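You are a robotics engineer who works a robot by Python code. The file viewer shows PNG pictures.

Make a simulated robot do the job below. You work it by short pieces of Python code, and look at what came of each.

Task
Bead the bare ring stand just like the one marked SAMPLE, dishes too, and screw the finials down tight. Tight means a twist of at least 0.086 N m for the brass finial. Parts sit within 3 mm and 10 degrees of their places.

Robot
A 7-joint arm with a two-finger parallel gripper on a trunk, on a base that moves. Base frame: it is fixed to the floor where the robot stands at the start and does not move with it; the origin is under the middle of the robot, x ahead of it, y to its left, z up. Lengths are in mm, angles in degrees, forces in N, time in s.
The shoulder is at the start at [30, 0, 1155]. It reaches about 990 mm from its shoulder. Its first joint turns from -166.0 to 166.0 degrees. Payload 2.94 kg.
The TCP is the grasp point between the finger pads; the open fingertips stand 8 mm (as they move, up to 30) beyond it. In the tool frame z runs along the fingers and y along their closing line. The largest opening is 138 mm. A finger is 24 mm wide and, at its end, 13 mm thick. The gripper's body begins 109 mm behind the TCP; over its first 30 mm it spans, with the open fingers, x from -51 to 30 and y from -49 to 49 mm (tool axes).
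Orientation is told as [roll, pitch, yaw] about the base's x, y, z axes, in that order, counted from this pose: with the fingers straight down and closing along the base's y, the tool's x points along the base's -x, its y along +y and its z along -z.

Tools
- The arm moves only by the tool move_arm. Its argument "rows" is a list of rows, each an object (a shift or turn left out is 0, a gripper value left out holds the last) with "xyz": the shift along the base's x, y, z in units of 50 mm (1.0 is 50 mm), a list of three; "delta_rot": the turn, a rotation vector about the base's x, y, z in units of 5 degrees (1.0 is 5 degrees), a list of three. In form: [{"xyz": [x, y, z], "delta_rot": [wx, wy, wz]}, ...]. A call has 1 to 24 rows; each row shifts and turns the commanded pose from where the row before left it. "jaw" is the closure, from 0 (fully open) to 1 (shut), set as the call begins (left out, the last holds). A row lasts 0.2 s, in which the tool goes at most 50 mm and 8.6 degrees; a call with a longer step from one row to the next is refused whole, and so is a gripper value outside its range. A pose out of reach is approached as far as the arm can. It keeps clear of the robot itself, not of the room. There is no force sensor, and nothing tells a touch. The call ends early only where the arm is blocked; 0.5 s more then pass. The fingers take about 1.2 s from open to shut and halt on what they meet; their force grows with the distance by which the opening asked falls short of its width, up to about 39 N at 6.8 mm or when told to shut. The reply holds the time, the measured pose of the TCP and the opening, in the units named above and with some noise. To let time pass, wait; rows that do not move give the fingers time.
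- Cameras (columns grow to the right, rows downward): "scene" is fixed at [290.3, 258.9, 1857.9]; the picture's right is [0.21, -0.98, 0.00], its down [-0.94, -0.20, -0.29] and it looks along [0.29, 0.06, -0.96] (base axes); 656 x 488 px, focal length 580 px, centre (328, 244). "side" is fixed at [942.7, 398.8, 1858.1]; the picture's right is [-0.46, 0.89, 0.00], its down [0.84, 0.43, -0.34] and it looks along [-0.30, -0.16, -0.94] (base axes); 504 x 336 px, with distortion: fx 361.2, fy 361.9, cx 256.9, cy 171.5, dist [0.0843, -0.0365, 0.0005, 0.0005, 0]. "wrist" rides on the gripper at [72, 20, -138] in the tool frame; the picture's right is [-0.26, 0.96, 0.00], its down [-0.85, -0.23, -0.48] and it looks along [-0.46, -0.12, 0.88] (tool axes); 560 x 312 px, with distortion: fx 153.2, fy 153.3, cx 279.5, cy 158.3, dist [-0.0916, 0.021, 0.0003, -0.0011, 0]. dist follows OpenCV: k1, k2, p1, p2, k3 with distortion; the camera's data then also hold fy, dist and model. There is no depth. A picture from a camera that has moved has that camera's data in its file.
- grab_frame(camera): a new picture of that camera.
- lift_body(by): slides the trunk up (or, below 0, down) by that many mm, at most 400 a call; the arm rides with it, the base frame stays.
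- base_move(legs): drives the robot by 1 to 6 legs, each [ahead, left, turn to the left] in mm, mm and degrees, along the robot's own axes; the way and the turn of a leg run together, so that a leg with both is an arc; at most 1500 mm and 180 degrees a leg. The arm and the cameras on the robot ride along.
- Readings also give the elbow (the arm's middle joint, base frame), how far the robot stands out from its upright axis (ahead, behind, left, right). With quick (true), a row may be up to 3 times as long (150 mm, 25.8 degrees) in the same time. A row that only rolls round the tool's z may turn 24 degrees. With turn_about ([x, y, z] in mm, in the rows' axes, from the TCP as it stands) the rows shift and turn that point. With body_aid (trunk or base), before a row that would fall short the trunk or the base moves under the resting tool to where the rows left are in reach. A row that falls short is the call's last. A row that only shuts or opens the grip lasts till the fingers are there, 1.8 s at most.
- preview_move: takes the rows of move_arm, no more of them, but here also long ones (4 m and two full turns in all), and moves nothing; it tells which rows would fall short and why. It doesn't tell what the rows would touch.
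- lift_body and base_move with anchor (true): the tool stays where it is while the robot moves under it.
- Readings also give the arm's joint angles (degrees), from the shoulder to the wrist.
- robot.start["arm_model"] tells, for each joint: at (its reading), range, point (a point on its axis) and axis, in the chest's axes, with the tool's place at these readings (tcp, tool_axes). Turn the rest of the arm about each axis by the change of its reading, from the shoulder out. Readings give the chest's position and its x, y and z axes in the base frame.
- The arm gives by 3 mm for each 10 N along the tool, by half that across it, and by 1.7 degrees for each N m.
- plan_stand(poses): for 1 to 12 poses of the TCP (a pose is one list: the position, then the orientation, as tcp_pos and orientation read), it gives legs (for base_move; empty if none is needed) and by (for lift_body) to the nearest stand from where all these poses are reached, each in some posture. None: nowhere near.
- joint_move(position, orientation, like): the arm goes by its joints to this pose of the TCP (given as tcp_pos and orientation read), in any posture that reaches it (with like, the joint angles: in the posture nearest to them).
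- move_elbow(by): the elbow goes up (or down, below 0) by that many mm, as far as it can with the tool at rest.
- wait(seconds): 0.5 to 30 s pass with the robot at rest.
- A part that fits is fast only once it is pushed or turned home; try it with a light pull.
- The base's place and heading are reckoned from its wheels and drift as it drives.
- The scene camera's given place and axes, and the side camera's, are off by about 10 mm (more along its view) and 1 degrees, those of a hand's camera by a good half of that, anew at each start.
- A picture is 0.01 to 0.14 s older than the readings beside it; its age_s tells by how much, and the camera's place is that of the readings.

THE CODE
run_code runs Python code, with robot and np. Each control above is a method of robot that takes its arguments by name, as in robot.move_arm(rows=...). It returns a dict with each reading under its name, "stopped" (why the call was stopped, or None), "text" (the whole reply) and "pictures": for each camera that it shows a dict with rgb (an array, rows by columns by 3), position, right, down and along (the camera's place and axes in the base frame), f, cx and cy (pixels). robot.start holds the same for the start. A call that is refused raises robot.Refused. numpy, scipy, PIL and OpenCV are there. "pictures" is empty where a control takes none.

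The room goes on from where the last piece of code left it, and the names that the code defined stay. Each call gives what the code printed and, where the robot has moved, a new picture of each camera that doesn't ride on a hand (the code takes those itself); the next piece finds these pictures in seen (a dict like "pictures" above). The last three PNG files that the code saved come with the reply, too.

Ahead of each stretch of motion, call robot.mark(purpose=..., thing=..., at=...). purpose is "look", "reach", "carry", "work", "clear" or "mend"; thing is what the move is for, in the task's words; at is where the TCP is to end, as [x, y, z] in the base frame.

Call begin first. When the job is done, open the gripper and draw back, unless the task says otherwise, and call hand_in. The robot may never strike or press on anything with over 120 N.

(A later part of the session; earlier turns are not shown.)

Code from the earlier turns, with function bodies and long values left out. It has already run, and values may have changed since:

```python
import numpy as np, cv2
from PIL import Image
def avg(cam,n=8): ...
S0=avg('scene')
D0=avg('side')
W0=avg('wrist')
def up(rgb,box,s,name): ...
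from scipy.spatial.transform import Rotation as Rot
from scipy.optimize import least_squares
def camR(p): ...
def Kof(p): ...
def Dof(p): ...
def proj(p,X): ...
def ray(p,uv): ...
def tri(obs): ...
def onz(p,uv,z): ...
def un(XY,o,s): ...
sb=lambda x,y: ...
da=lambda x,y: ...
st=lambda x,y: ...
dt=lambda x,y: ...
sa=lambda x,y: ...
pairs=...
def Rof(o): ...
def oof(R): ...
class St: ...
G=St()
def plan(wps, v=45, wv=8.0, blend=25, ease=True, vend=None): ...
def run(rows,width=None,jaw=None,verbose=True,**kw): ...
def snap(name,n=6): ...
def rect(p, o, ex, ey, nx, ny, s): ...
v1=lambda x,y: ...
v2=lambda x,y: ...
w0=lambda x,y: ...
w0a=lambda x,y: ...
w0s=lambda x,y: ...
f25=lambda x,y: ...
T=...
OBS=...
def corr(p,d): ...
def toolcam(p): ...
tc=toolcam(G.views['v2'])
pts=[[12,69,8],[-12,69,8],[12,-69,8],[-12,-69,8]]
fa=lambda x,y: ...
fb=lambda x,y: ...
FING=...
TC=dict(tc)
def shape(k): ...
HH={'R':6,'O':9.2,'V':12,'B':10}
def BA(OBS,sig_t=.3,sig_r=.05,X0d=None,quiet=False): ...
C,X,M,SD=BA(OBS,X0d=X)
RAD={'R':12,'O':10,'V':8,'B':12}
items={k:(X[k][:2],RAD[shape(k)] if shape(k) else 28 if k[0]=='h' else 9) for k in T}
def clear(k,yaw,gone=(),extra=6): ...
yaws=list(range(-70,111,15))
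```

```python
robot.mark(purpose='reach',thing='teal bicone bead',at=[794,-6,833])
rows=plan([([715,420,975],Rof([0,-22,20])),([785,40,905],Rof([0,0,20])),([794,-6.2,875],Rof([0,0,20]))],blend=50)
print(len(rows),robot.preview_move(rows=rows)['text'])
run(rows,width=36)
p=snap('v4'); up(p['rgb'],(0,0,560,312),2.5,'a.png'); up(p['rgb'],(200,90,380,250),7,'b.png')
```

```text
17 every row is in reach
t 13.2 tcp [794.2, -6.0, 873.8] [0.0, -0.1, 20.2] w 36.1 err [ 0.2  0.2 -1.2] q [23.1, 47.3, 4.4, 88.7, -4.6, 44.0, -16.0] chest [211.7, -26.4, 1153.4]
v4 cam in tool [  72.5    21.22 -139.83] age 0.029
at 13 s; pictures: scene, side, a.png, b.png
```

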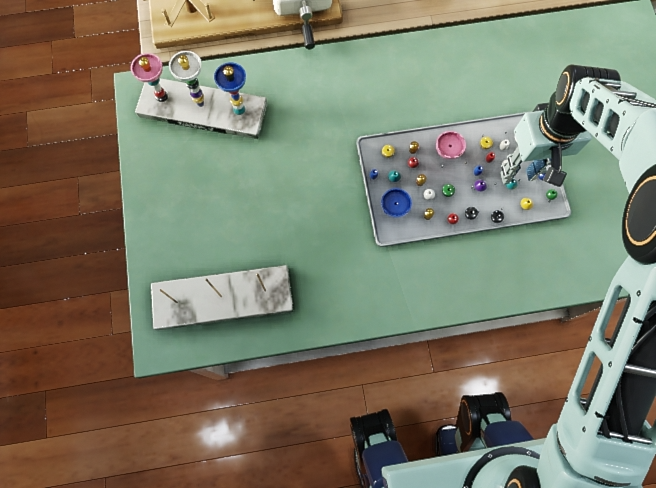

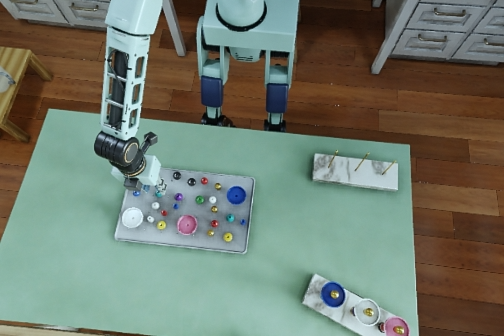

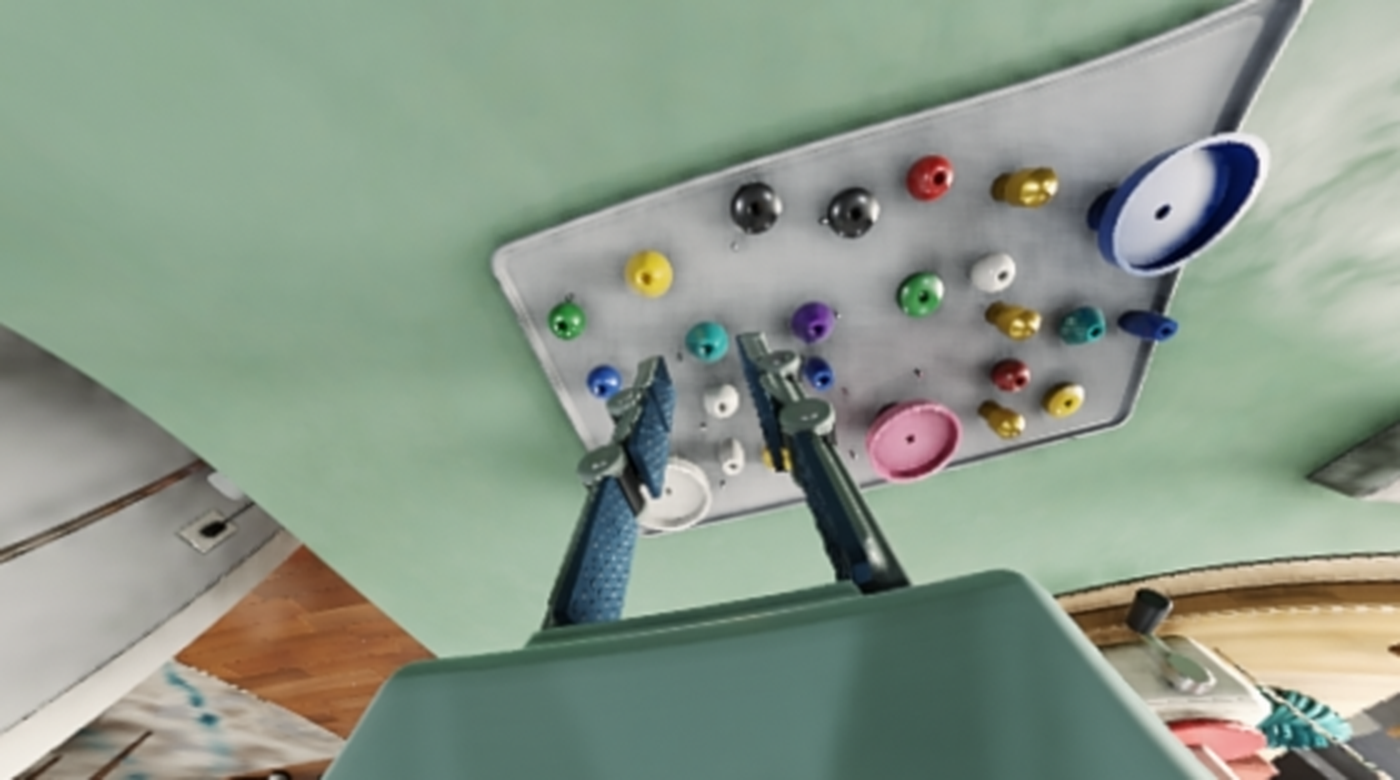

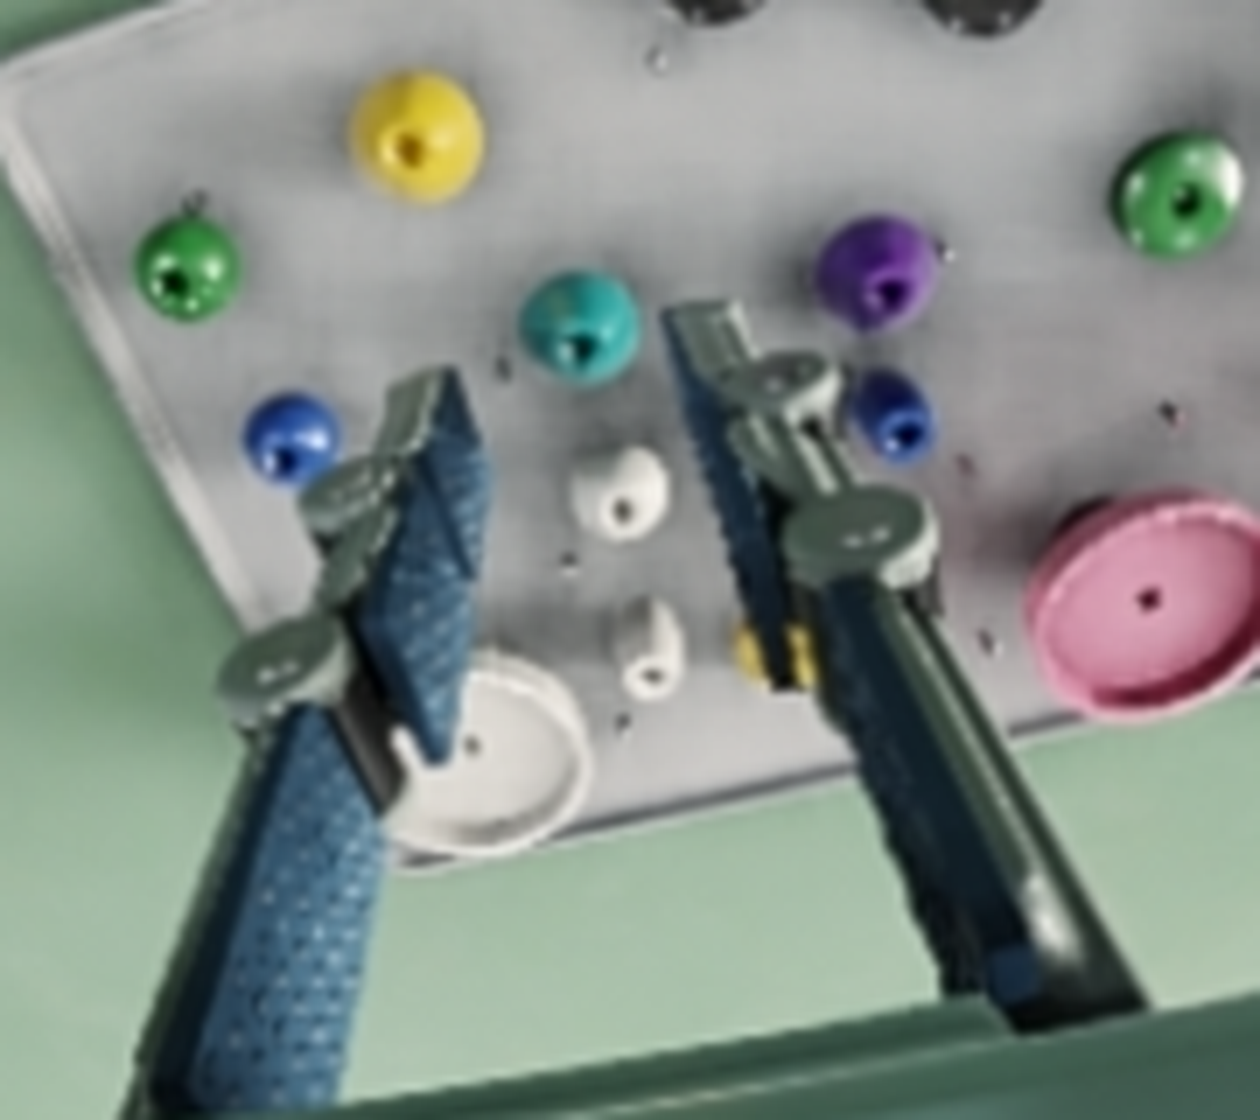

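```python
print(p['position'],p['along'].tolist(),p['right'].tolist())
G.r=robot.wait(seconds=.5); print(G.r['text'])
p=snap('v4'); print(p['position'],p['along'].tolist(),p['right'].tolist())
for v in ['w0','v1','v2','v3','v4']:
    t=toolcam(G.views[v]); print(v,t['position'],np.degrees(Rot.from_matrix(camR(t)@camR(TC).T).as_rotvec()))
def wc(p):
    q=corr(p,M[:6]); q['cx']=p['cx']+M[6]; q['cy']=p['cy']+M[7]; return q
def draw(p,box,s,name,pts=(),lines=()):
    x0,y0,x1,y1=box
    im=np.array(Image.fromarray(p['rgb']).crop(box).resize((int((x1-x0)*s),int((y1-y0)*s)),Image.LANCZOS))
    f=lambda uv:((np.array(uv)-[x0,y0]+.5)*s*16-8).round().astype(np.int32)
    for uv in pts: cv2.circle(im,tuple(int(a) for a in f(uv)),28,(255,0,255),-1,cv2.LINE_AA,4)
    for L in lines: cv2.polylines(im,[f(L)],False,(255,60,0),1,cv2.LINE_AA,4)
    if name: Image.fromarray(im).save(name)
    return im
def sph(R,H): z=np.linspace(-H,H,13); return np.c_[np.sqrt(R*R-z*z),z]
zz=np.linspace(-1,1,13)
PROF={'O':sph(10,9.2),'R':np.c_[6+6*np.cos(zz*np.pi/2),6*np.sin(zz*np.pi/2)],'V':np.c_[7.8*np.sqrt(1-.72*zz**2),12*zz],'B':np.array([[4.5,-10],[11.7,-1],[11.7,1],[4.5,10]])}
def outline(c,Xc,prof,n=48,axis=None):
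    a=np.linspace(0,2*np.pi,n,endpoint=False)
    P=np.concatenate([np.c_[r*np.cos(a),r*np.sin(a),np.full(n,z)] for r,z in prof])
    if axis is not None: P=Rot.align_vectors([axis],[[0,0,1]])[0].apply(P)
    uv=proj(c,P+Xc).astype(np.float32); h=cv2.convexHull(uv)[:,0]; return np.r_[h,h[:1]]
c=wc(p)
draw(p,(210,50,490,200),5.5,'a.png',[proj(c,X[k]+[0,0,HH[shape(k)] if shape(k) else 0])[0] for k in T],[outline(c,X[k],PROF[shape(k)]) for k in T if shape(k)]);
```

```text
[ 718.6  -11.2 1013.5] [0.4755, 0.0419, -0.8788] [-0.0862, 0.9963, 0.0009]
time: 13.7
tcp_pos: [794.3, -5.7, 873.9]
orientation: [0.0, -0.1, 20.2]
width: 36.1
joint angles: [23.1, 47.3, 4.4, 88.8, -4.6, 44.0, -15.9]
elbow: [526.7, -21.9, 1373.3]
trunk travel left (down, up): [-375.0, 79.0]
robot x, y, heading: [212.5, -24.9, 20.9]
stands out: [603.0, 283.0, 283.0, 283.0]
chest position: [211.8, -26.4, 1153.4]
chest axes: [[0.9329, 0.3601, 0.0], [-0.3601, 0.9329, 0.0], [0.0, 0.0, 1.0]]
v4 cam in tool [  72.5    21.22 -139.73] age 0.037
[ 718.7  -10.9 1013.5] [0.4758, 0.0415, -0.8786] [-0.0863, 0.9963, 0.0003]
w0 [  74.465   20.03  -138.5  ] [ 0.152 -0.029 -0.259]
v1 [  72.485   19.931 -139.   ] [ 0.103 -0.05  -0.166]
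v2 [  71.731   20.701 -138.781] [-0. -0. -0.]
v3 [  72.845   20.646 -139.103] [ 0.098 -0.023 -0.096]
v4 [  72.502   21.224 -139.727] [ 0.109  0.031 -0.214]
at 14 s; pictures: scene, side, a.png
```

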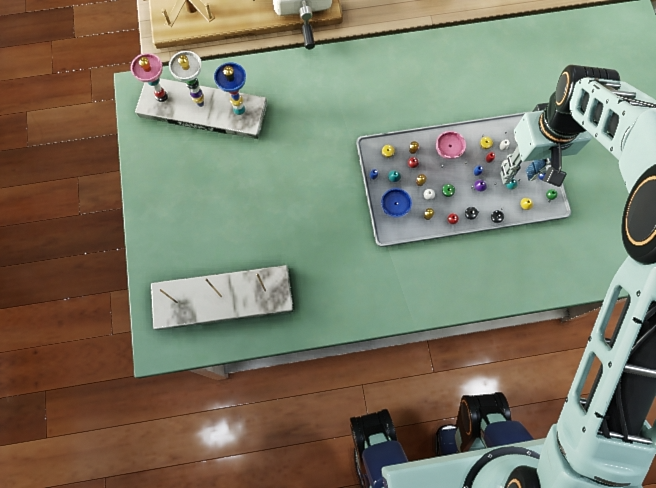

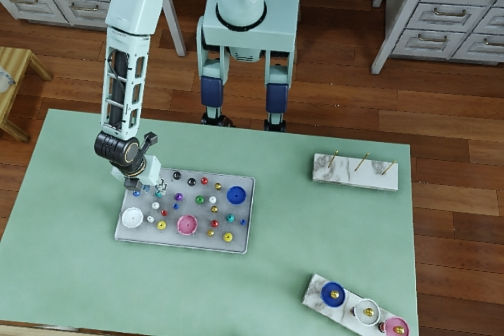

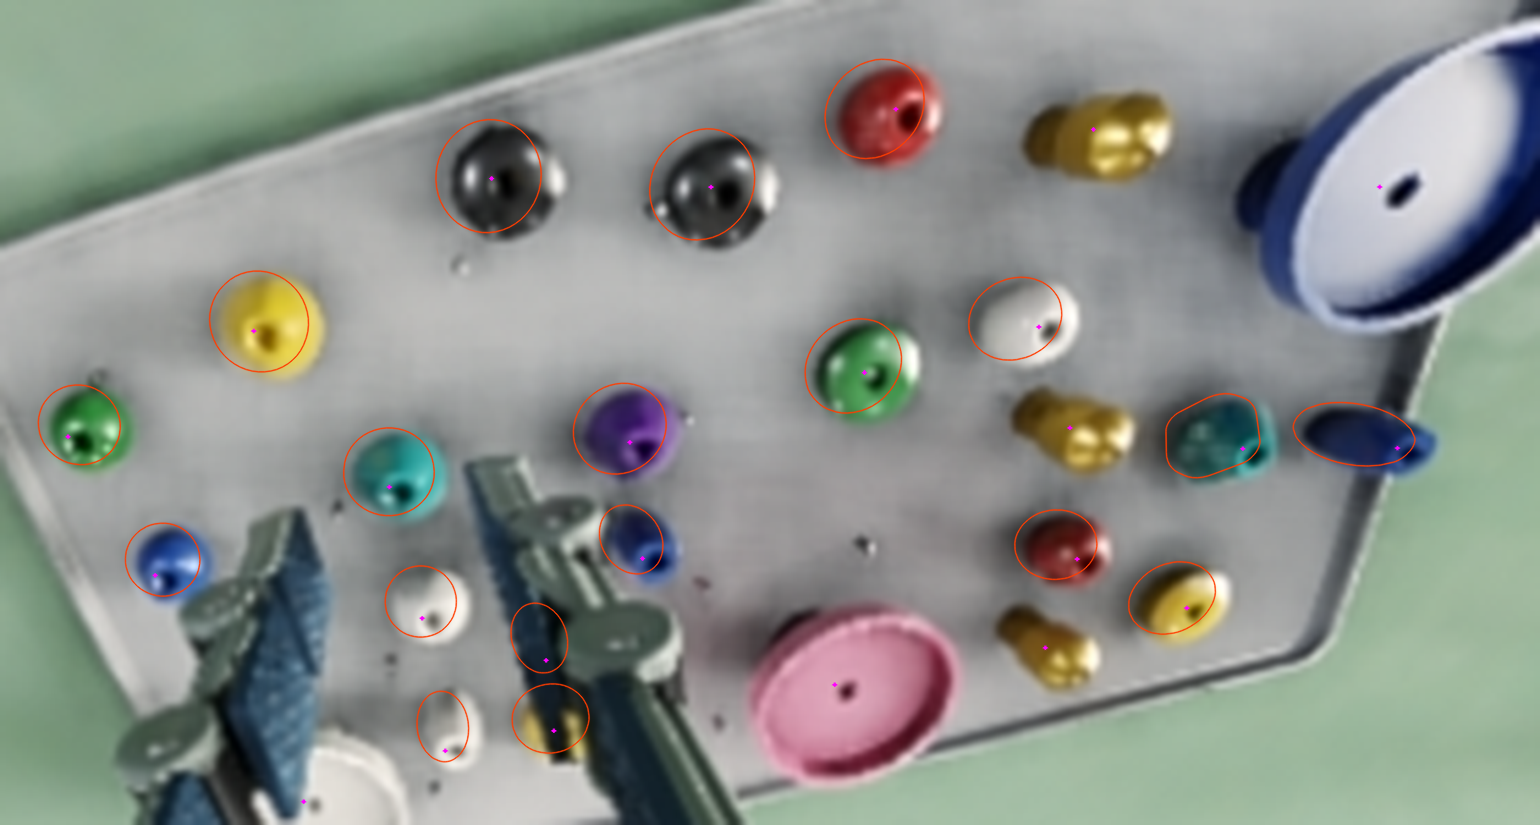

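```python
from scipy.ndimage import map_coordinates, spline_filter
from scipy.optimize import minimize
def lab(p):
    if 'lab' not in p:
        L=cv2.cvtColor(p['rgb'].astype(np.float32)/255,cv2.COLOR_RGB2Lab).astype(float)
        p['lab']=[spline_filter(L[...,i],3) for i in range(3)]
    return p['lab']
def samp(p,uv):
    uv=np.asarray(uv); return np.stack([map_coordinates(c,[uv[...,1],uv[...,0]],order=3,prefilter=False,mode='nearest') for c in lab(p)],-1)
def resamp(o,n=60):
    o=o.astype(float); s=np.r_[0,np.cumsum(np.linalg.norm(np.diff(o,axis=0),axis=1))]; t=np.linspace(0,s[-1],n,endpoint=False)
    q=np.c_[np.interp(t,s,o[:,0]),np.interp(t,s,o[:,1])]; d=np.roll(q,-1,0)-np.roll(q,1,0); nn=np.c_[d[:,1],-d[:,0]]; nn/=np.linalg.norm(nn,axis=1)[:,None]
    if np.mean(np.sum(nn*(q-q.mean(0)),1))<0: nn=-nn
    return q,nn
def fitout(p,o,rng=3,wL=.7,keep=None,dil=True):
    q,nn=resamp(o)
    if keep is not None: m=keep(q,nn); q=q[m]; nn=nn[m]
    wt=np.array([wL,1,1])
    def sc(x):
        c=q+x[:2]+nn*(x[2] if dil else 0); g=(samp(p,c+.5*nn)-samp(p,c-.5*nn))*wt
        return -np.mean(np.sqrt(np.linalg.norm(g,axis=1)+1))+.3*x[2]**2
    g=np.arange(-rng,rng+.1,.5); x0=min(([a,b,0] for a in g for b in g),key=lambda x:sc(np.array(x)))
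    s=minimize(sc,x0,method='Nelder-Mead',options=dict(initial_simplex=np.array(x0)+np.r_[np.zeros((1,3)),.3*np.eye(3)],xatol=.01,fatol=1e-4))
    return s.x,-s.fun
def measure(v,c,keys,rng=3,sig=.25):
    p=G.views[v]; out=[]; L=[]
    for k in keys:
        o=outline(c,X[k],PROF[shape(k)])
        if o.min()<3 or o[:,0].max()>p['rgb'].shape[1]-4 or o[:,1].max()>p['rgb'].shape[0]-4: continue
        x,s=fitout(p,o,rng); out.append((v,k,proj(c,X[k])[0]+x[:2],sig*(1.6 if k[:3] in('whi','blk') else 1))); L.append(o+x[:2])
    return out,L
beads=[k for k in T if shape(k)]
o4,L=measure('v4',wc(G.views['v4']),[k for k in beads if k not in('redV','yelR2')],4)
draw(p,(210,50,490,200),5.5,'a.png',[],L)
v4a=lambda x,y:un((x,y),(210,50),5.5); v4b=lambda x,y:un((x,y),(200,90),7)
o4+=[('v4','hBlue',np.array(v4a(1403,190)),.3),('v4','hPink',np.array(v4a(847,691)),.3),('v4','hWhite',np.array(v4a(315,804)),.3)]
NEW=[]
for v in ['S','D','v1','v2','w0']:
    ks=[o[1] for o in OBS if o[0]==v and shape(o[1])]
    oo,L=measure(v,C[v],ks,1); NEW+=oo
    if v=='S': draw(S0,(345,100,585,255),6,'b.png',[],L)
    if v=='v2': draw(G.views[v],(0,60,235,195),6,'c.png',[],L)
OBS=[o for o in OBS if not shape(o[1])]+NEW+o4
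FING['w36']=dict(prior=[11.3,18,28],sig=[.3,.4,5],obs=[(1,1,v4b(664,313)),(1,-1,v4b(455,368)),(-1,-1,v4b(492,470))])
C,X,M,SD=BA(OBS,X0d=X,sig_t=.7,sig_r=.1)
for k in X: print(k,X[k].round(1),SD[k].round(1))
```

```text
mount [-3.32  -1.616 -2.728  0.777  0.037 -0.777 -0.204 -0.085] [0.376 0.567 1.038 0.138 0.099 0.099 0.246 0.272]
o_tip [11.331 68.446  8.023]
o_back [ 11.092  69.543 -24.258]
o_back2 [ 11.323  71.019 -62.888]
w36 [10.978 18.208 29.858]
D [ 1.737  5.15  12.118 -0.461 -0.033 -0.229] rms 0.23
S [ -1.729 -10.871  10.057   0.583  -0.506  -0.698] rms 0.24
v1 [ 0.618  0.025  0.67  -0.003 -0.059  0.025] rms 0.32
v2 [-0.014  0.79  -0.458  0.058  0.002 -0.039] rms 0.32
v3 [ 0.169 -0.001 -0.109 -0.017  0.006  0.032] rms 0.58
v4 [-0.817 -0.494  0.019  0.033  0.064  0.096] rms 0.24
w0 [ 0.637 -2.599  0.185 -0.13  -0.078  0.116] rms 0.27
blkR1 [720.5  63.2 807.3] [0.9 0.8 1.3]
blkR2 [723.   13.8 807.3] [0.9 0.8 1.3]
bluO [824.2 -63.5 810.8] [1.  1.  1.3]
bluV1 [759.5 259.9 812.6] [1.  0.7 1.2]
bluV2 [807.1  62.7 812.4] [0.9 0.8 1.3]
c1 [465.8 620.6 816.5] [1.5 1.5 1.4]
c2 [547.9 386.3 816.5] [1.1 0.9 1.3]
c3 [469.4 356.7 816.4] [1.1 1.1 1.4]
c4 [387.7 592.9 816.4] [1.4 1.5 1.4]
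fin1 [829.3 193.2 819.8] [1.3 1.  1.5]
fin2 [764.2 168.7 819.9] [1.2 0.9 1.5]
fin3 [698.3 143.5 819.9] [1.1 0.9 1.5]
fin_b [837.9 544.7 959.5] [1.5 1.  1.3]
fin_p [836.4 705.2 941. ] [1.7 1.2 1.4]
fin_w [836.8 624.6 970.3] [1.5 1.  1.3]
grnO [787.3 -82.8 810.8] [1.  1.  1.3]
grnR [757.5 112.5 807.4] [0.9 0.7 1.3]
hBlue [702.4 208.4 828.2] [0.9 0.7 1.2]
hPink [840.7 125.4 828.2] [1.  0.8 1.2]
hWhite [892.5 -21.7 828.1] [1.1 1.  1.2]
purB [778.4  53.7 810.3] [0.9 0.8 1.3]
redO1 [800.2 188.1 810.8] [1.  0.7 1.2]
redO2 [700.6  96.5 810.9] [0.8 0.7 1.2]
redV [839.8  42.5 812.6] [1.  0.9 1.3]
rodL_bot [441.2 564.5 816.5] [1.3 1.3 1.4]
rodL_top [441.3 564.5 925.7] [1.3 1.3 2.6]
rodM_bot [467.5 488.7 816.5] [1.1 1.1 1.4]
rodM_top [467.5 488.7 956.3] [1.1 1.1 1.3]
rodR_bot [493.7 413.1 816.5] [1.  1.  1.4]
rodR_top [493.7 413.1 943.8] [1.  1.  1.3]
sc1 [878.6 501.6 816.5] [1.7 1.  1.3]
sc2 [795.2 500.6 816.4] [1.5 1.  1.3]
teaB1 [764.9 219.6 810.3] [0.9 0.7 1.2]
teaB2 [794.5  -4.  810.4] [0.9 0.8 1.3]
whiO1 [741.2 149.  811. ] [0.9 0.7 1.3]
whiO2 [832.3   8.2 810.9] [1.  0.9 1.3]
whiV [872.2  18.6 812.5] [1.1 0.9 1.3]
yelB [758.8 -37.4 810.5] [0.9 0.9 1.3]
yelR1 [816.5 241.2 807.4] [1.  0.7 1.3]
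yelR2 [873.3  53.  807.5] [1.1 0.9 1.3]
at 14 s; pictures: a.png, b.png, c.png
```

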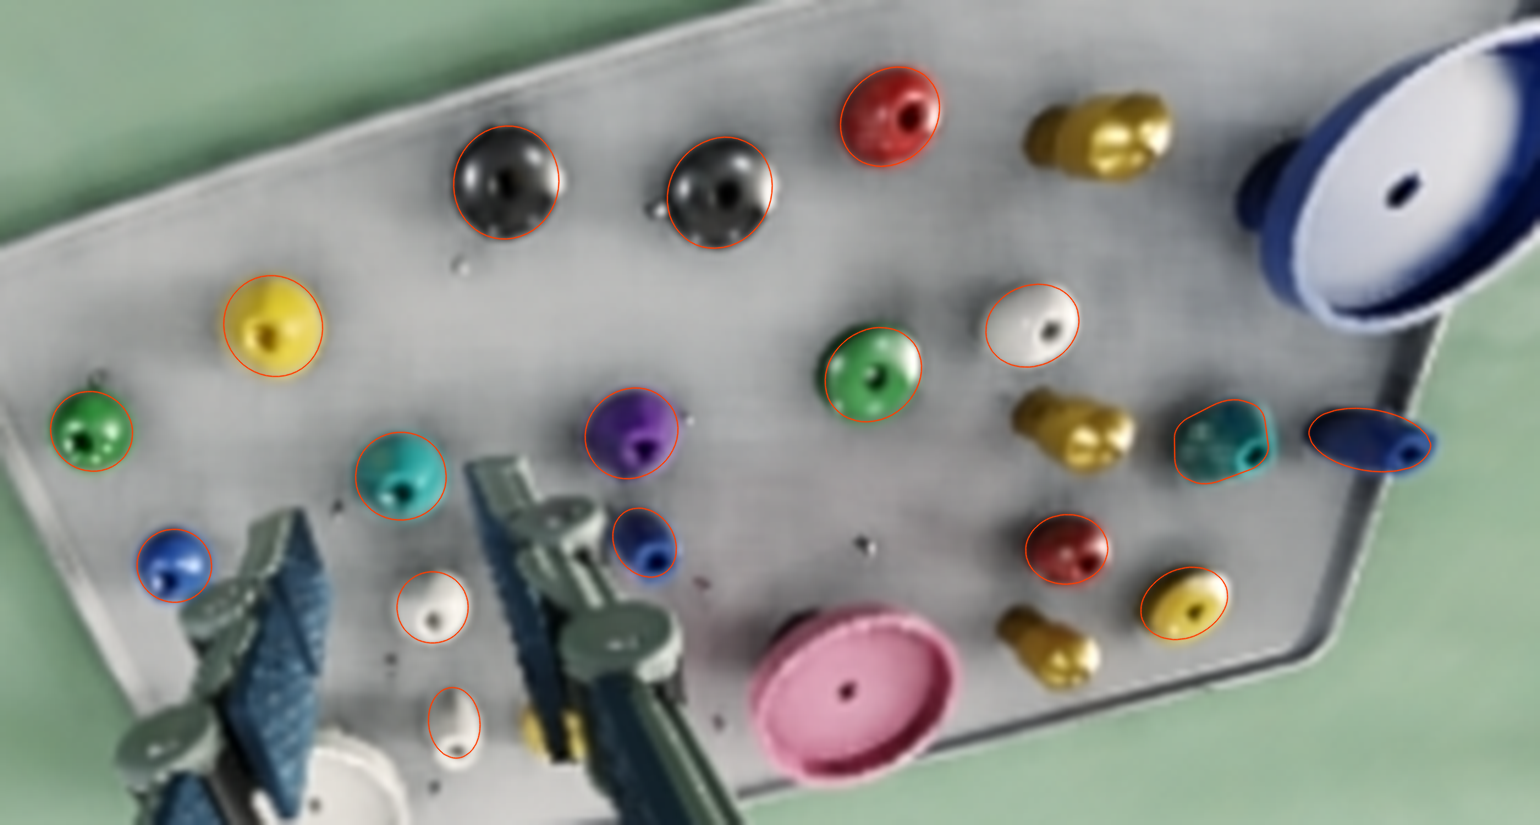

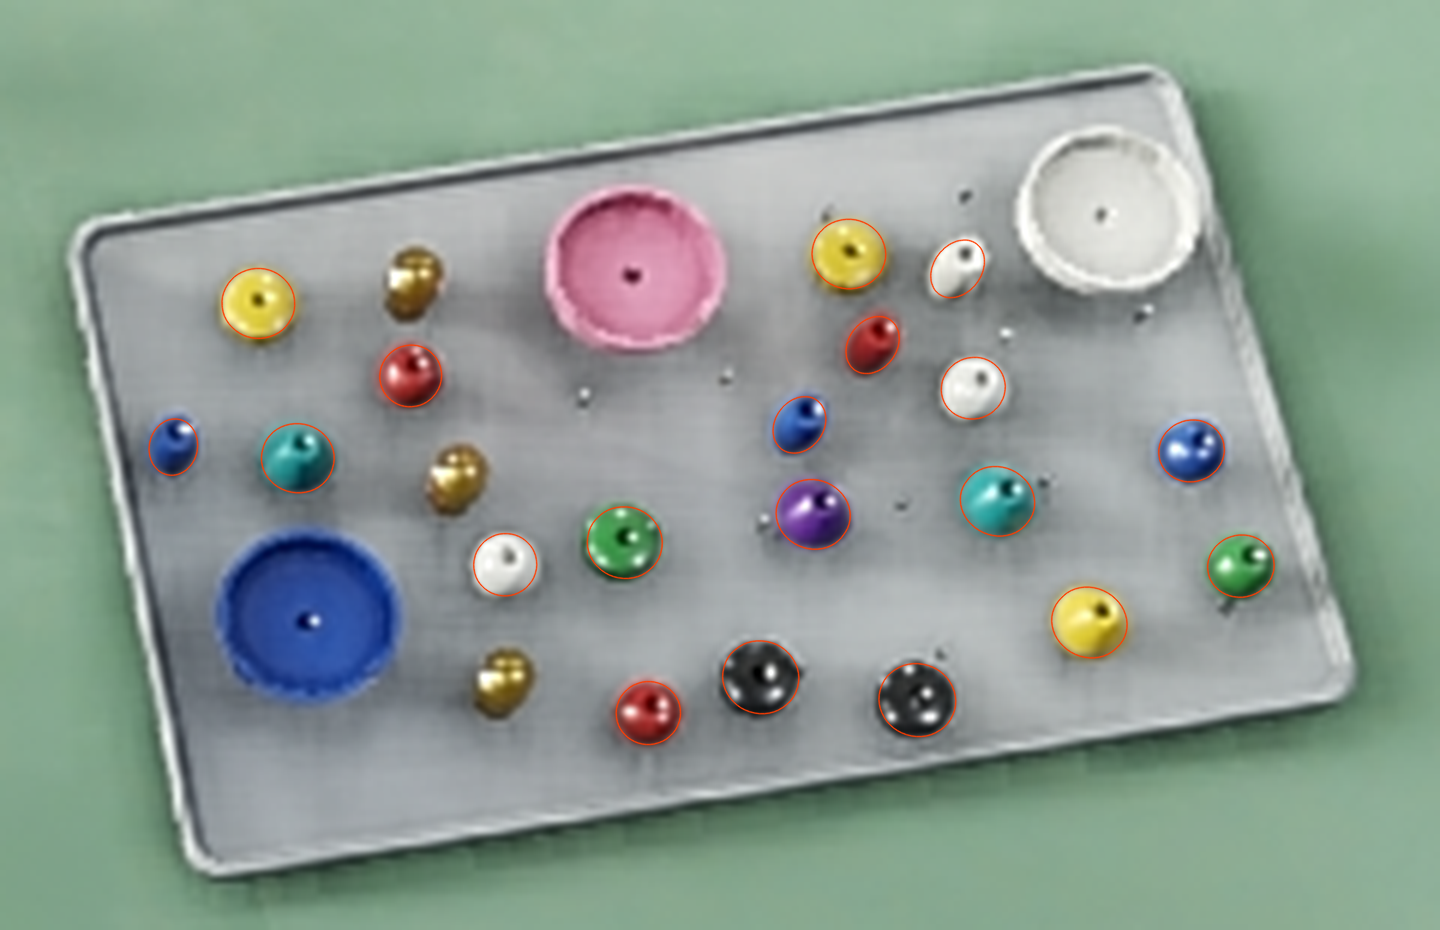

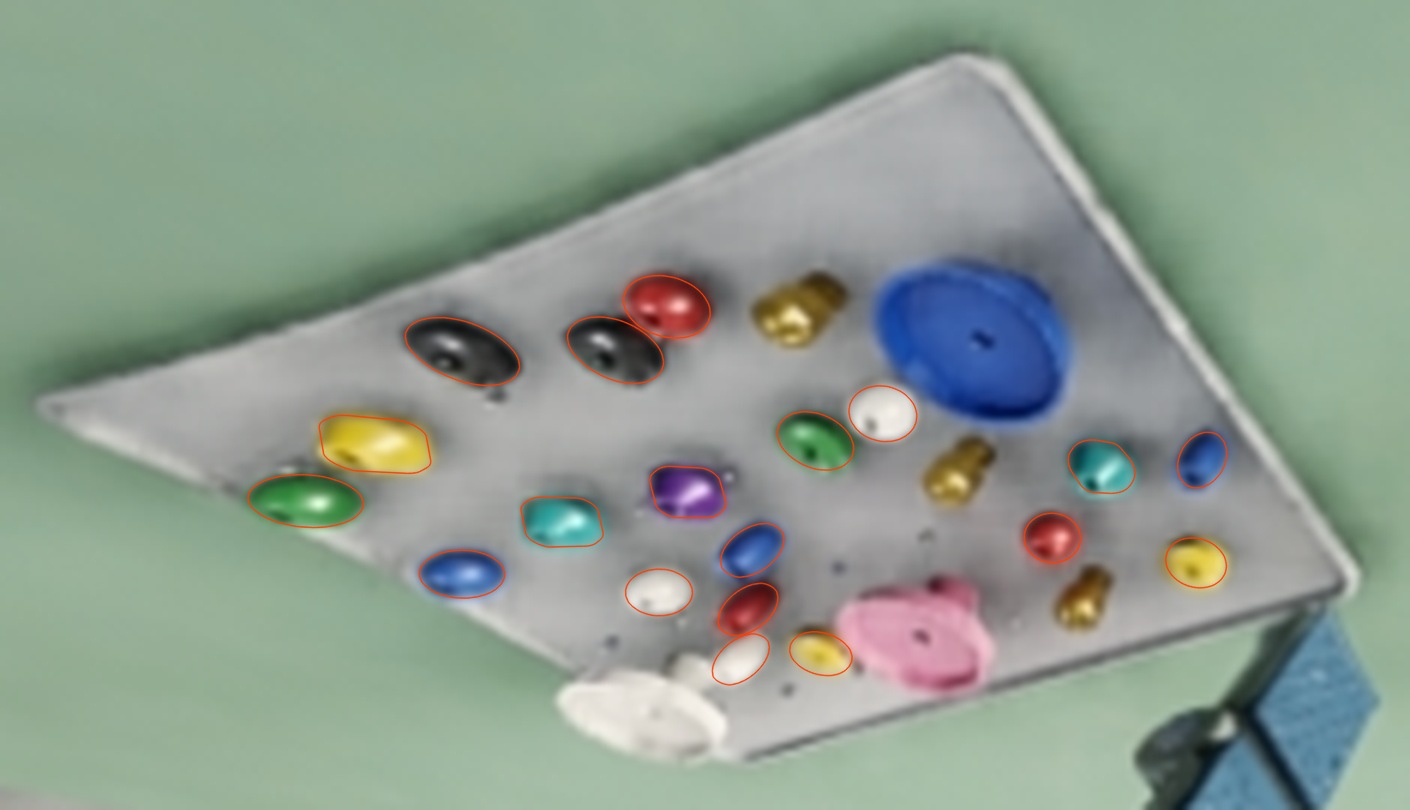

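```python
def fromtcp(p):
    q=dict(p); Rt=Rof(p['ori']); q['position']=p['tcp']+Rt@TC['position']; q['right'],q['down'],q['along']=camR(TC)@Rt.T; return q
TC=toolcam(G.views['v1']); TC['position']=np.array([72.4,20.3,-138.9])
RAW=dict(G.views)
def cost(C,X): return sum(np.sum(((proj(C[o[0]],X[o[1]])[0]-o[2])/o[3])**2) for o in OBS)
for mode in ['cam','tcp']:
    G.views={v:(p if v in 'SD' or mode=='cam' else fromtcp(p)) for v,p in RAW.items()}
    c_,x_,m_,_=BA(OBS,X0d=X,sig_t=.15,sig_r=.03); print(mode,cost(c_,x_),x_['teaB2'],x_['rodR_top'])
G.views=dict(RAW)
```

```text
mount [-3.997 -1.761 -3.222  0.785  0.009 -0.594 -0.691 -0.114] [0.272 0.485 0.948 0.11  0.05  0.061 0.249 0.26 ]
o_tip [11.357 68.535  7.808]
o_back [ 11.127  69.617 -24.583]
o_back2 [ 11.382  71.176 -63.176]
w36 [10.98  18.167 29.384]
D [ 3.326  6.06  12.801 -0.549  0.034 -0.063] rms 0.24
S [-1.648 -9.635 10.608  0.549 -0.493 -0.529] rms 0.23
v1 [ 0.163  0.006  0.074 -0.002 -0.06  -0.002] rms 0.34
v2 [-0.06   0.05  -0.085  0.01   0.027 -0.011] rms 0.37
v3 [ 0.025 -0.01  -0.01  -0.003 -0.002  0.003] rms 0.64
v4 [-0.111 -0.015  0.02   0.005  0.021  0.021] rms 0.25
w0 [-0.374 -1.759 -0.077 -0.183 -0.083  0.072] rms 0.27
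cam 193.19754503277312 [794.344  -3.086 811.249] [492.599 412.631 944.316]
mount [-3.849 -1.557 -3.278  0.684 -0.015 -0.534 -0.431 -0.19 ] [0.246 0.484 0.936 0.111 0.047 0.061 0.22  0.267]
o_tip [11.363 68.557  7.832]
o_back [ 11.123  69.625 -24.614]
o_back2 [ 11.399  71.109 -63.284]
w36 [10.989 18.199 29.47 ]
D [ 1.964  5.849 12.547 -0.555 -0.013  0.009] rms 0.24
S [-0.193 -9.762 10.079  0.583 -0.441 -0.501] rms 0.24
v1 [ 0.082  0.001  0.078 -0.003 -0.025 -0.005] rms 0.33
v2 [-0.022  0.074 -0.054  0.014  0.008  0.012] rms 0.35
v3 [ 0.02  -0.02  -0.018 -0.005 -0.001  0.003] rms 0.67
v4 [-0.075 -0.027 -0.007  0.002  0.017  0.003] rms 0.25
w0 [-1.085 -3.216 -0.557 -0.141 -0.025 -0.025] rms 0.27
tcp 189.15650547837726 [794.484  -3.758 810.485] [492.187 411.94  944.562]
at 14 s; pictures: none, as the robot has not moved
```

```python
def snap(name,n=6):
    p=avg('wrist',n); p['tcp']=np.array(G.r['tcp_pos'],float); p['ori']=np.array(G.r['orientation'],float); p['width']=G.r['width']; p['q']=G.r['joint angles']; p['chest']=G.r['chest position']; p['cmd']=G.cp.copy()
    RAW[name]=p; lab(p); Rt=Rof(p['ori']); G.views[name]=fromtcp(p)
    print(name,'cam in tool',(Rt.T@(p['position']-p['tcp'])).round(2))
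    return G.views[name]
G.views={v:(p if v in 'SD' else fromtcp(p)) for v,p in RAW.items()}
C,X,M,SD=BA(OBS,X0d=X,sig_t=.5,sig_r=.07)
def tcam():
    t=corr(TC,M[:6]); t['cx']=t['cx']+M[6]; t['cy']=t['cy']+M[7]; return t
def toolpose(c):
    t=tcam(); Rt=camR(c).T@camR(t); return c['position']-Rt@t['position'],Rt
pt,Rt=toolpose(C['v4']); print(pt,oof(Rt),X['teaB2'])
d=X['teaB2']+[0,0,24.5]-pt; print(d)
run(plan([(G.cp+[d[0],d[1],-12],G.cR),(G.cp+d,G.cR)],v=20,blend=5))
p=snap('v5'); c=wc(p)
draw(p,(220,110,340,210),10,'a.png',[],[outline(c,X[k],PROF[shape(k)]) for k in beads]);
```

```text
mount [-3.492 -1.673 -3.079  0.709  0.023 -0.641 -0.2   -0.136] [0.326 0.546 0.997 0.129 0.08  0.088 0.237 0.273]
o_tip [11.346 68.526  7.928]
o_back [ 11.112  69.628 -24.432]
o_back2 [ 11.321  71.181 -63.039]
w36 [10.981 18.211 29.698]
D [ 1.463  5.231 12.31  -0.499 -0.031 -0.119] rms 0.23
S [ -0.686 -10.307   9.923   0.592  -0.473  -0.611] rms 0.24
v1 [ 0.282  0.051  0.546 -0.    -0.034 -0.006] rms 0.32
v2 [ 0.032  0.513 -0.223  0.035 -0.011  0.027] rms 0.32
v3 [ 0.115 -0.106 -0.145 -0.017  0.001  0.015] rms 0.61
v4 [-0.437 -0.237 -0.134  0.017  0.047  0.013] rms 0.24
w0 [-0.58  -3.728 -0.301 -0.104 -0.039 -0.011] rms 0.27
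[794.121  -6.283 873.938] [-0.05  -0.104 20.189] [794.415  -4.291 810.123]
[  0.293   1.992 -39.315]
t 14.5 tcp [796.7, -3.2, 841.1] [-0.2, -0.4, 20.1] w 36.6 err [2.4 1.  5.4] q [22.6, 51.2, 3.9, 88.0, -4.9, 40.7, -15.5] chest [210.9, -26.2, 1154.7]
v5 cam in tool [  73.92   20.1  -139.29]
at 15 s; pictures: scene, side, a.png
```

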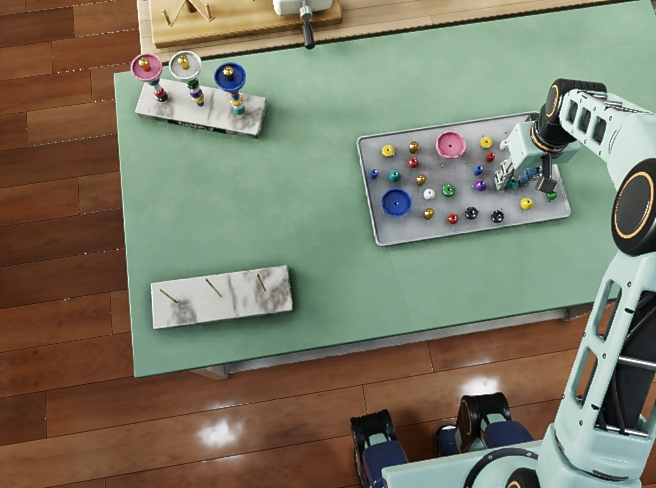

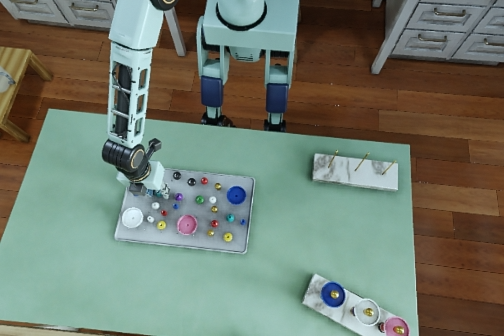

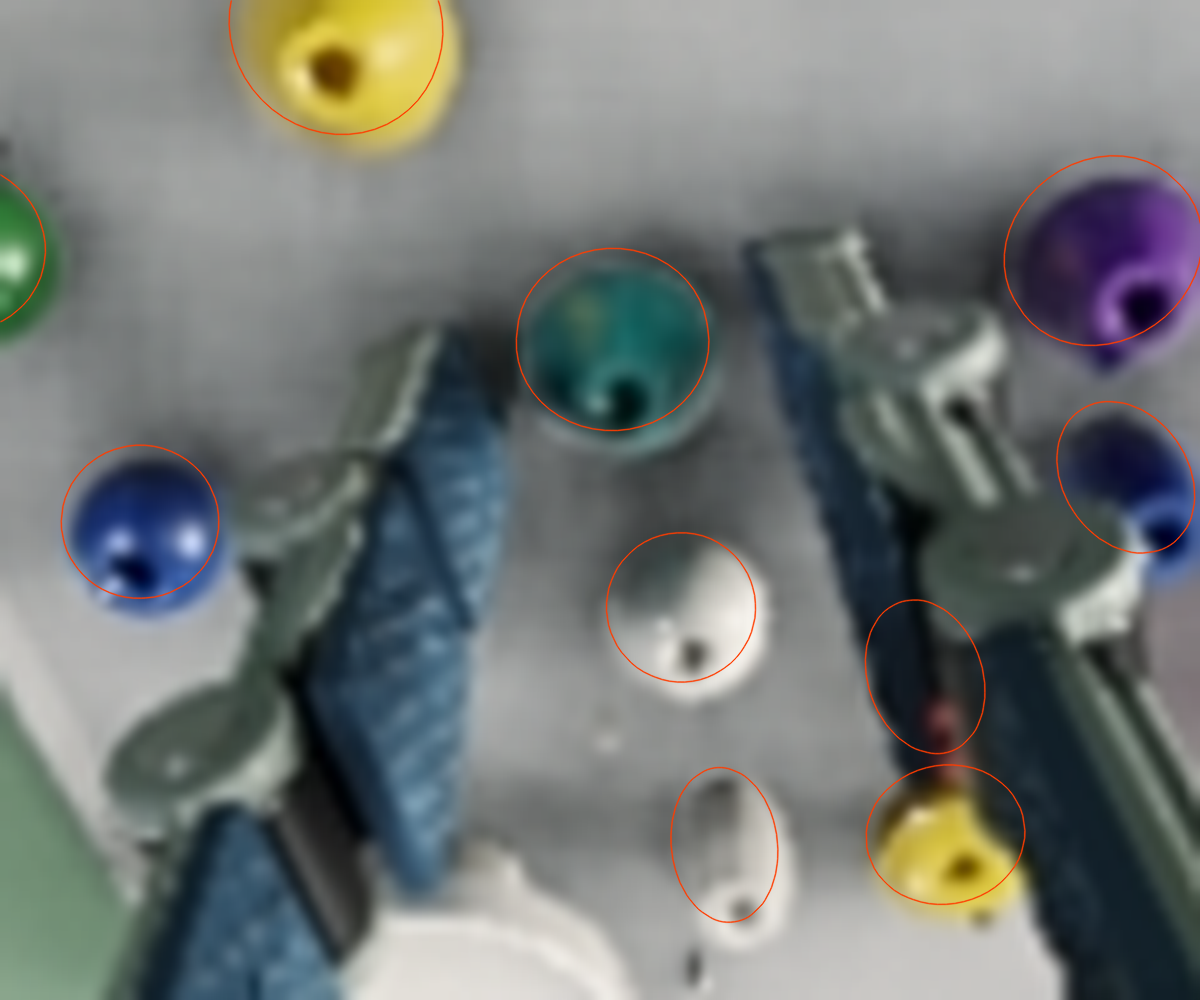

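```python
G.r=robot.wait(seconds=.5); print(G.r['text']); print(np.array(G.r['tcp_pos'])-G.cp)
p=snap('v6'); c=wc(p)
draw(p,(160,60,440,240),5.5,'a.png',[],[outline(c,X[k],PROF[shape(k)]) for k in beads]);
```

```text
time: 15.0
tcp_pos: [796.7, -3.2, 841.2]
orientation: [-0.3, -0.4, 20.1]
width: 36.6
joint angles: [22.4, 51.1, 3.8, 88.1, -4.9, 40.6, -15.4]
elbow: [538.9, -18.8, 1357.0]
trunk travel left (down, up): [-375.0, 79.0]
robot x, y, heading: [212.5, -24.9, 20.9]
stands out: [604.0, 283.0, 283.0, 283.0]
chest position: [211.0, -26.2, 1154.4]
chest axes: [[0.9329, 0.3601, 0.0015], [-0.3601, 0.9329, -0.0004], [-0.0015, -0.0002, 1.0]]
[2.407 1.008 5.515]
v6 cam in tool [  73.91   20.18 -139.23]
at 15 s; pictures: scene, side, a.png
```

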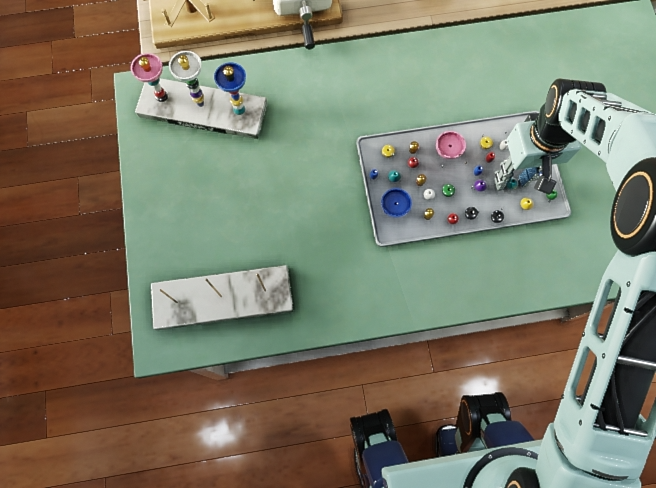

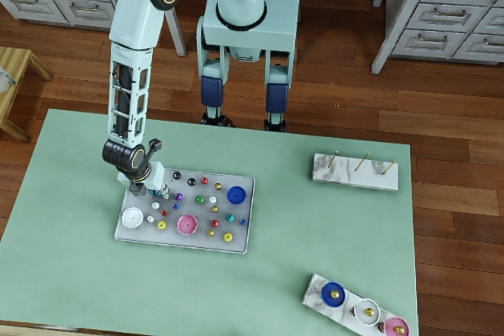

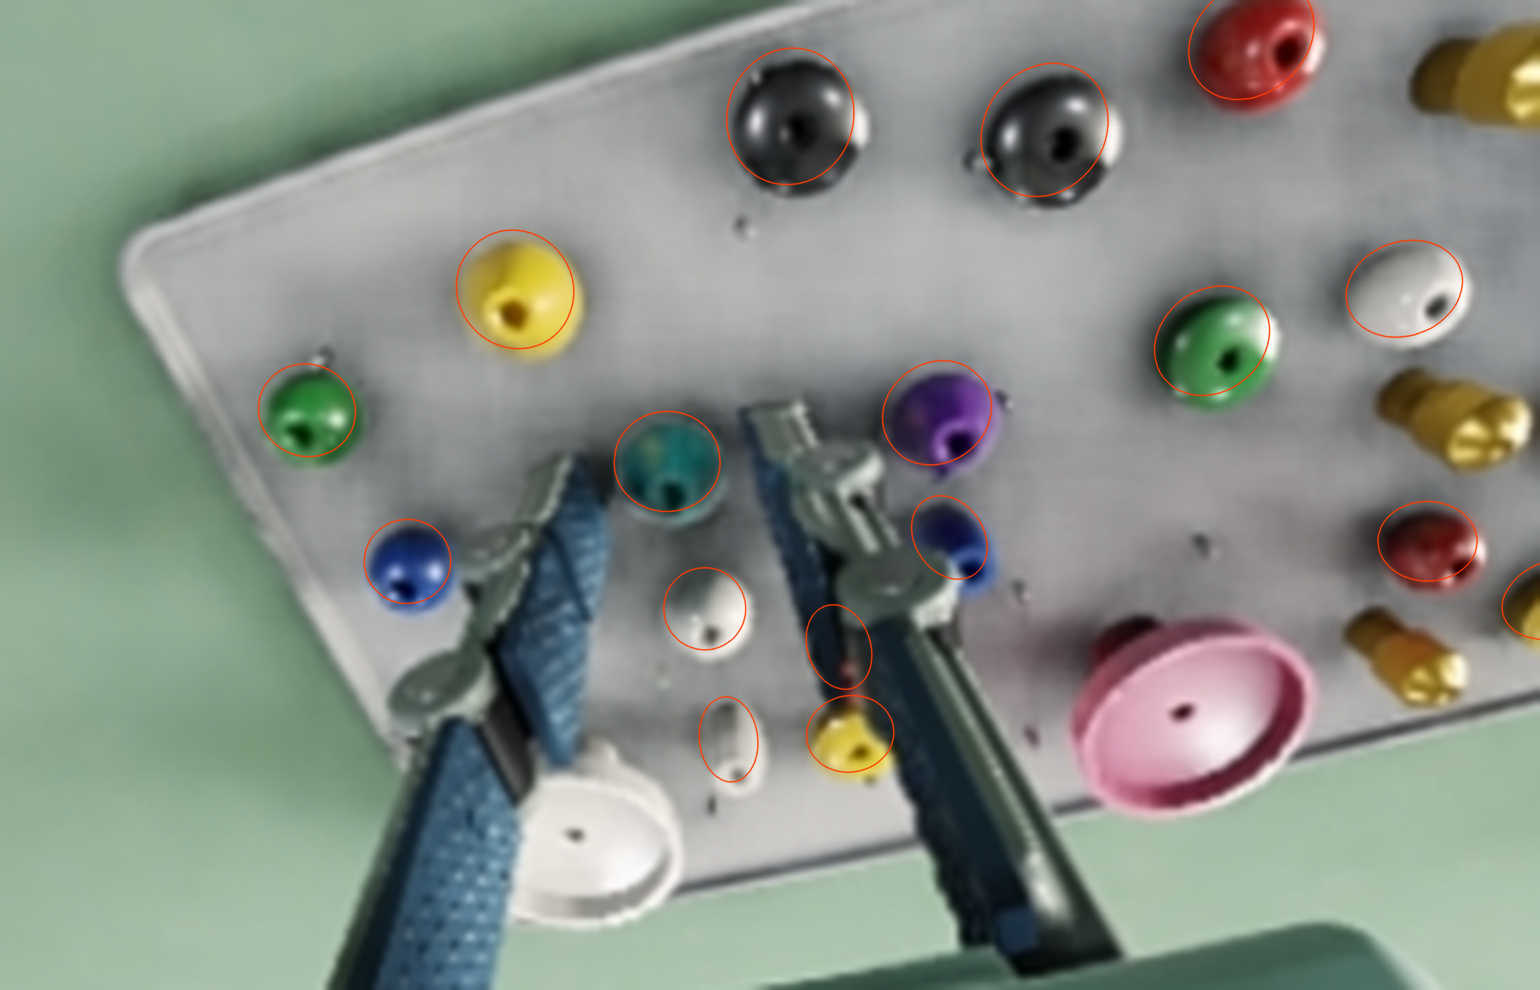

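```python
robot.mark(purpose='mend',thing='teal bicone bead',at=[795,-4,845])
run(plan([(G.cp+[1.0,0.5,10.5],G.cR)],v=20))
p=snap('v7')
def pnp(v,keys,rng=4,sig_t=3,sig_r=.4,show=None):
    c=wc(G.views[v]); oo,L=measure(v,c,keys,rng)
    P=np.array([X[o[1]] for o in oo]); uv=np.array([o[2] for o in oo]); sg=np.array([o[3] for o in oo])
    f=lambda d:np.r_[((proj(corr(c,d),P)-uv)/sg[:,None]).ravel(),d[:3]/sig_t,d[3:]/sig_r]
    s=least_squares(f,np.zeros(6),loss='soft_l1',f_scale=1.5); cc=corr(c,s.x)
    pt,Rt=toolpose(cc); print(v,'map-reading',(pt-G.views[v]['tcp']).round(2),(oof(Rt)-G.views[v]['ori']).round(2),'med res',np.median(np.linalg.norm(proj(cc,P)-uv,axis=1)).round(2),len(oo))
    return cc,oo,L
vis=[k for k in beads if k not in('redV','yelR2','bluV1')]
c6,o6,L=pnp('v6',vis); c7,o7,L=pnp('v7',vis)
draw(p,(160,60,440,240),5.5,'a.png',[],L);
```

```text
t 15.6 tcp [796.9, -1.7, 845.7] [-0.1, -0.1, 20.3] w 35.9 err [ 1.6  2.  -0.5] q [22.5, 50.6, 4.0, 88.0, -4.8, 41.4, -15.5] chest [210.3, -26.6, 1154.8]
v7 cam in tool [  73.99   19.01 -138.06]
v6 map-reading [-1.92 -1.59 -0.87] [-0.19 -0.15  0.03] med res 0.23 16
v7 map-reading [-1.24 -1.45 -1.32] [-0.16 -0.24 -0.1 ] med res 0.3 16
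at 16 s; pictures: scene, side, a.png
```

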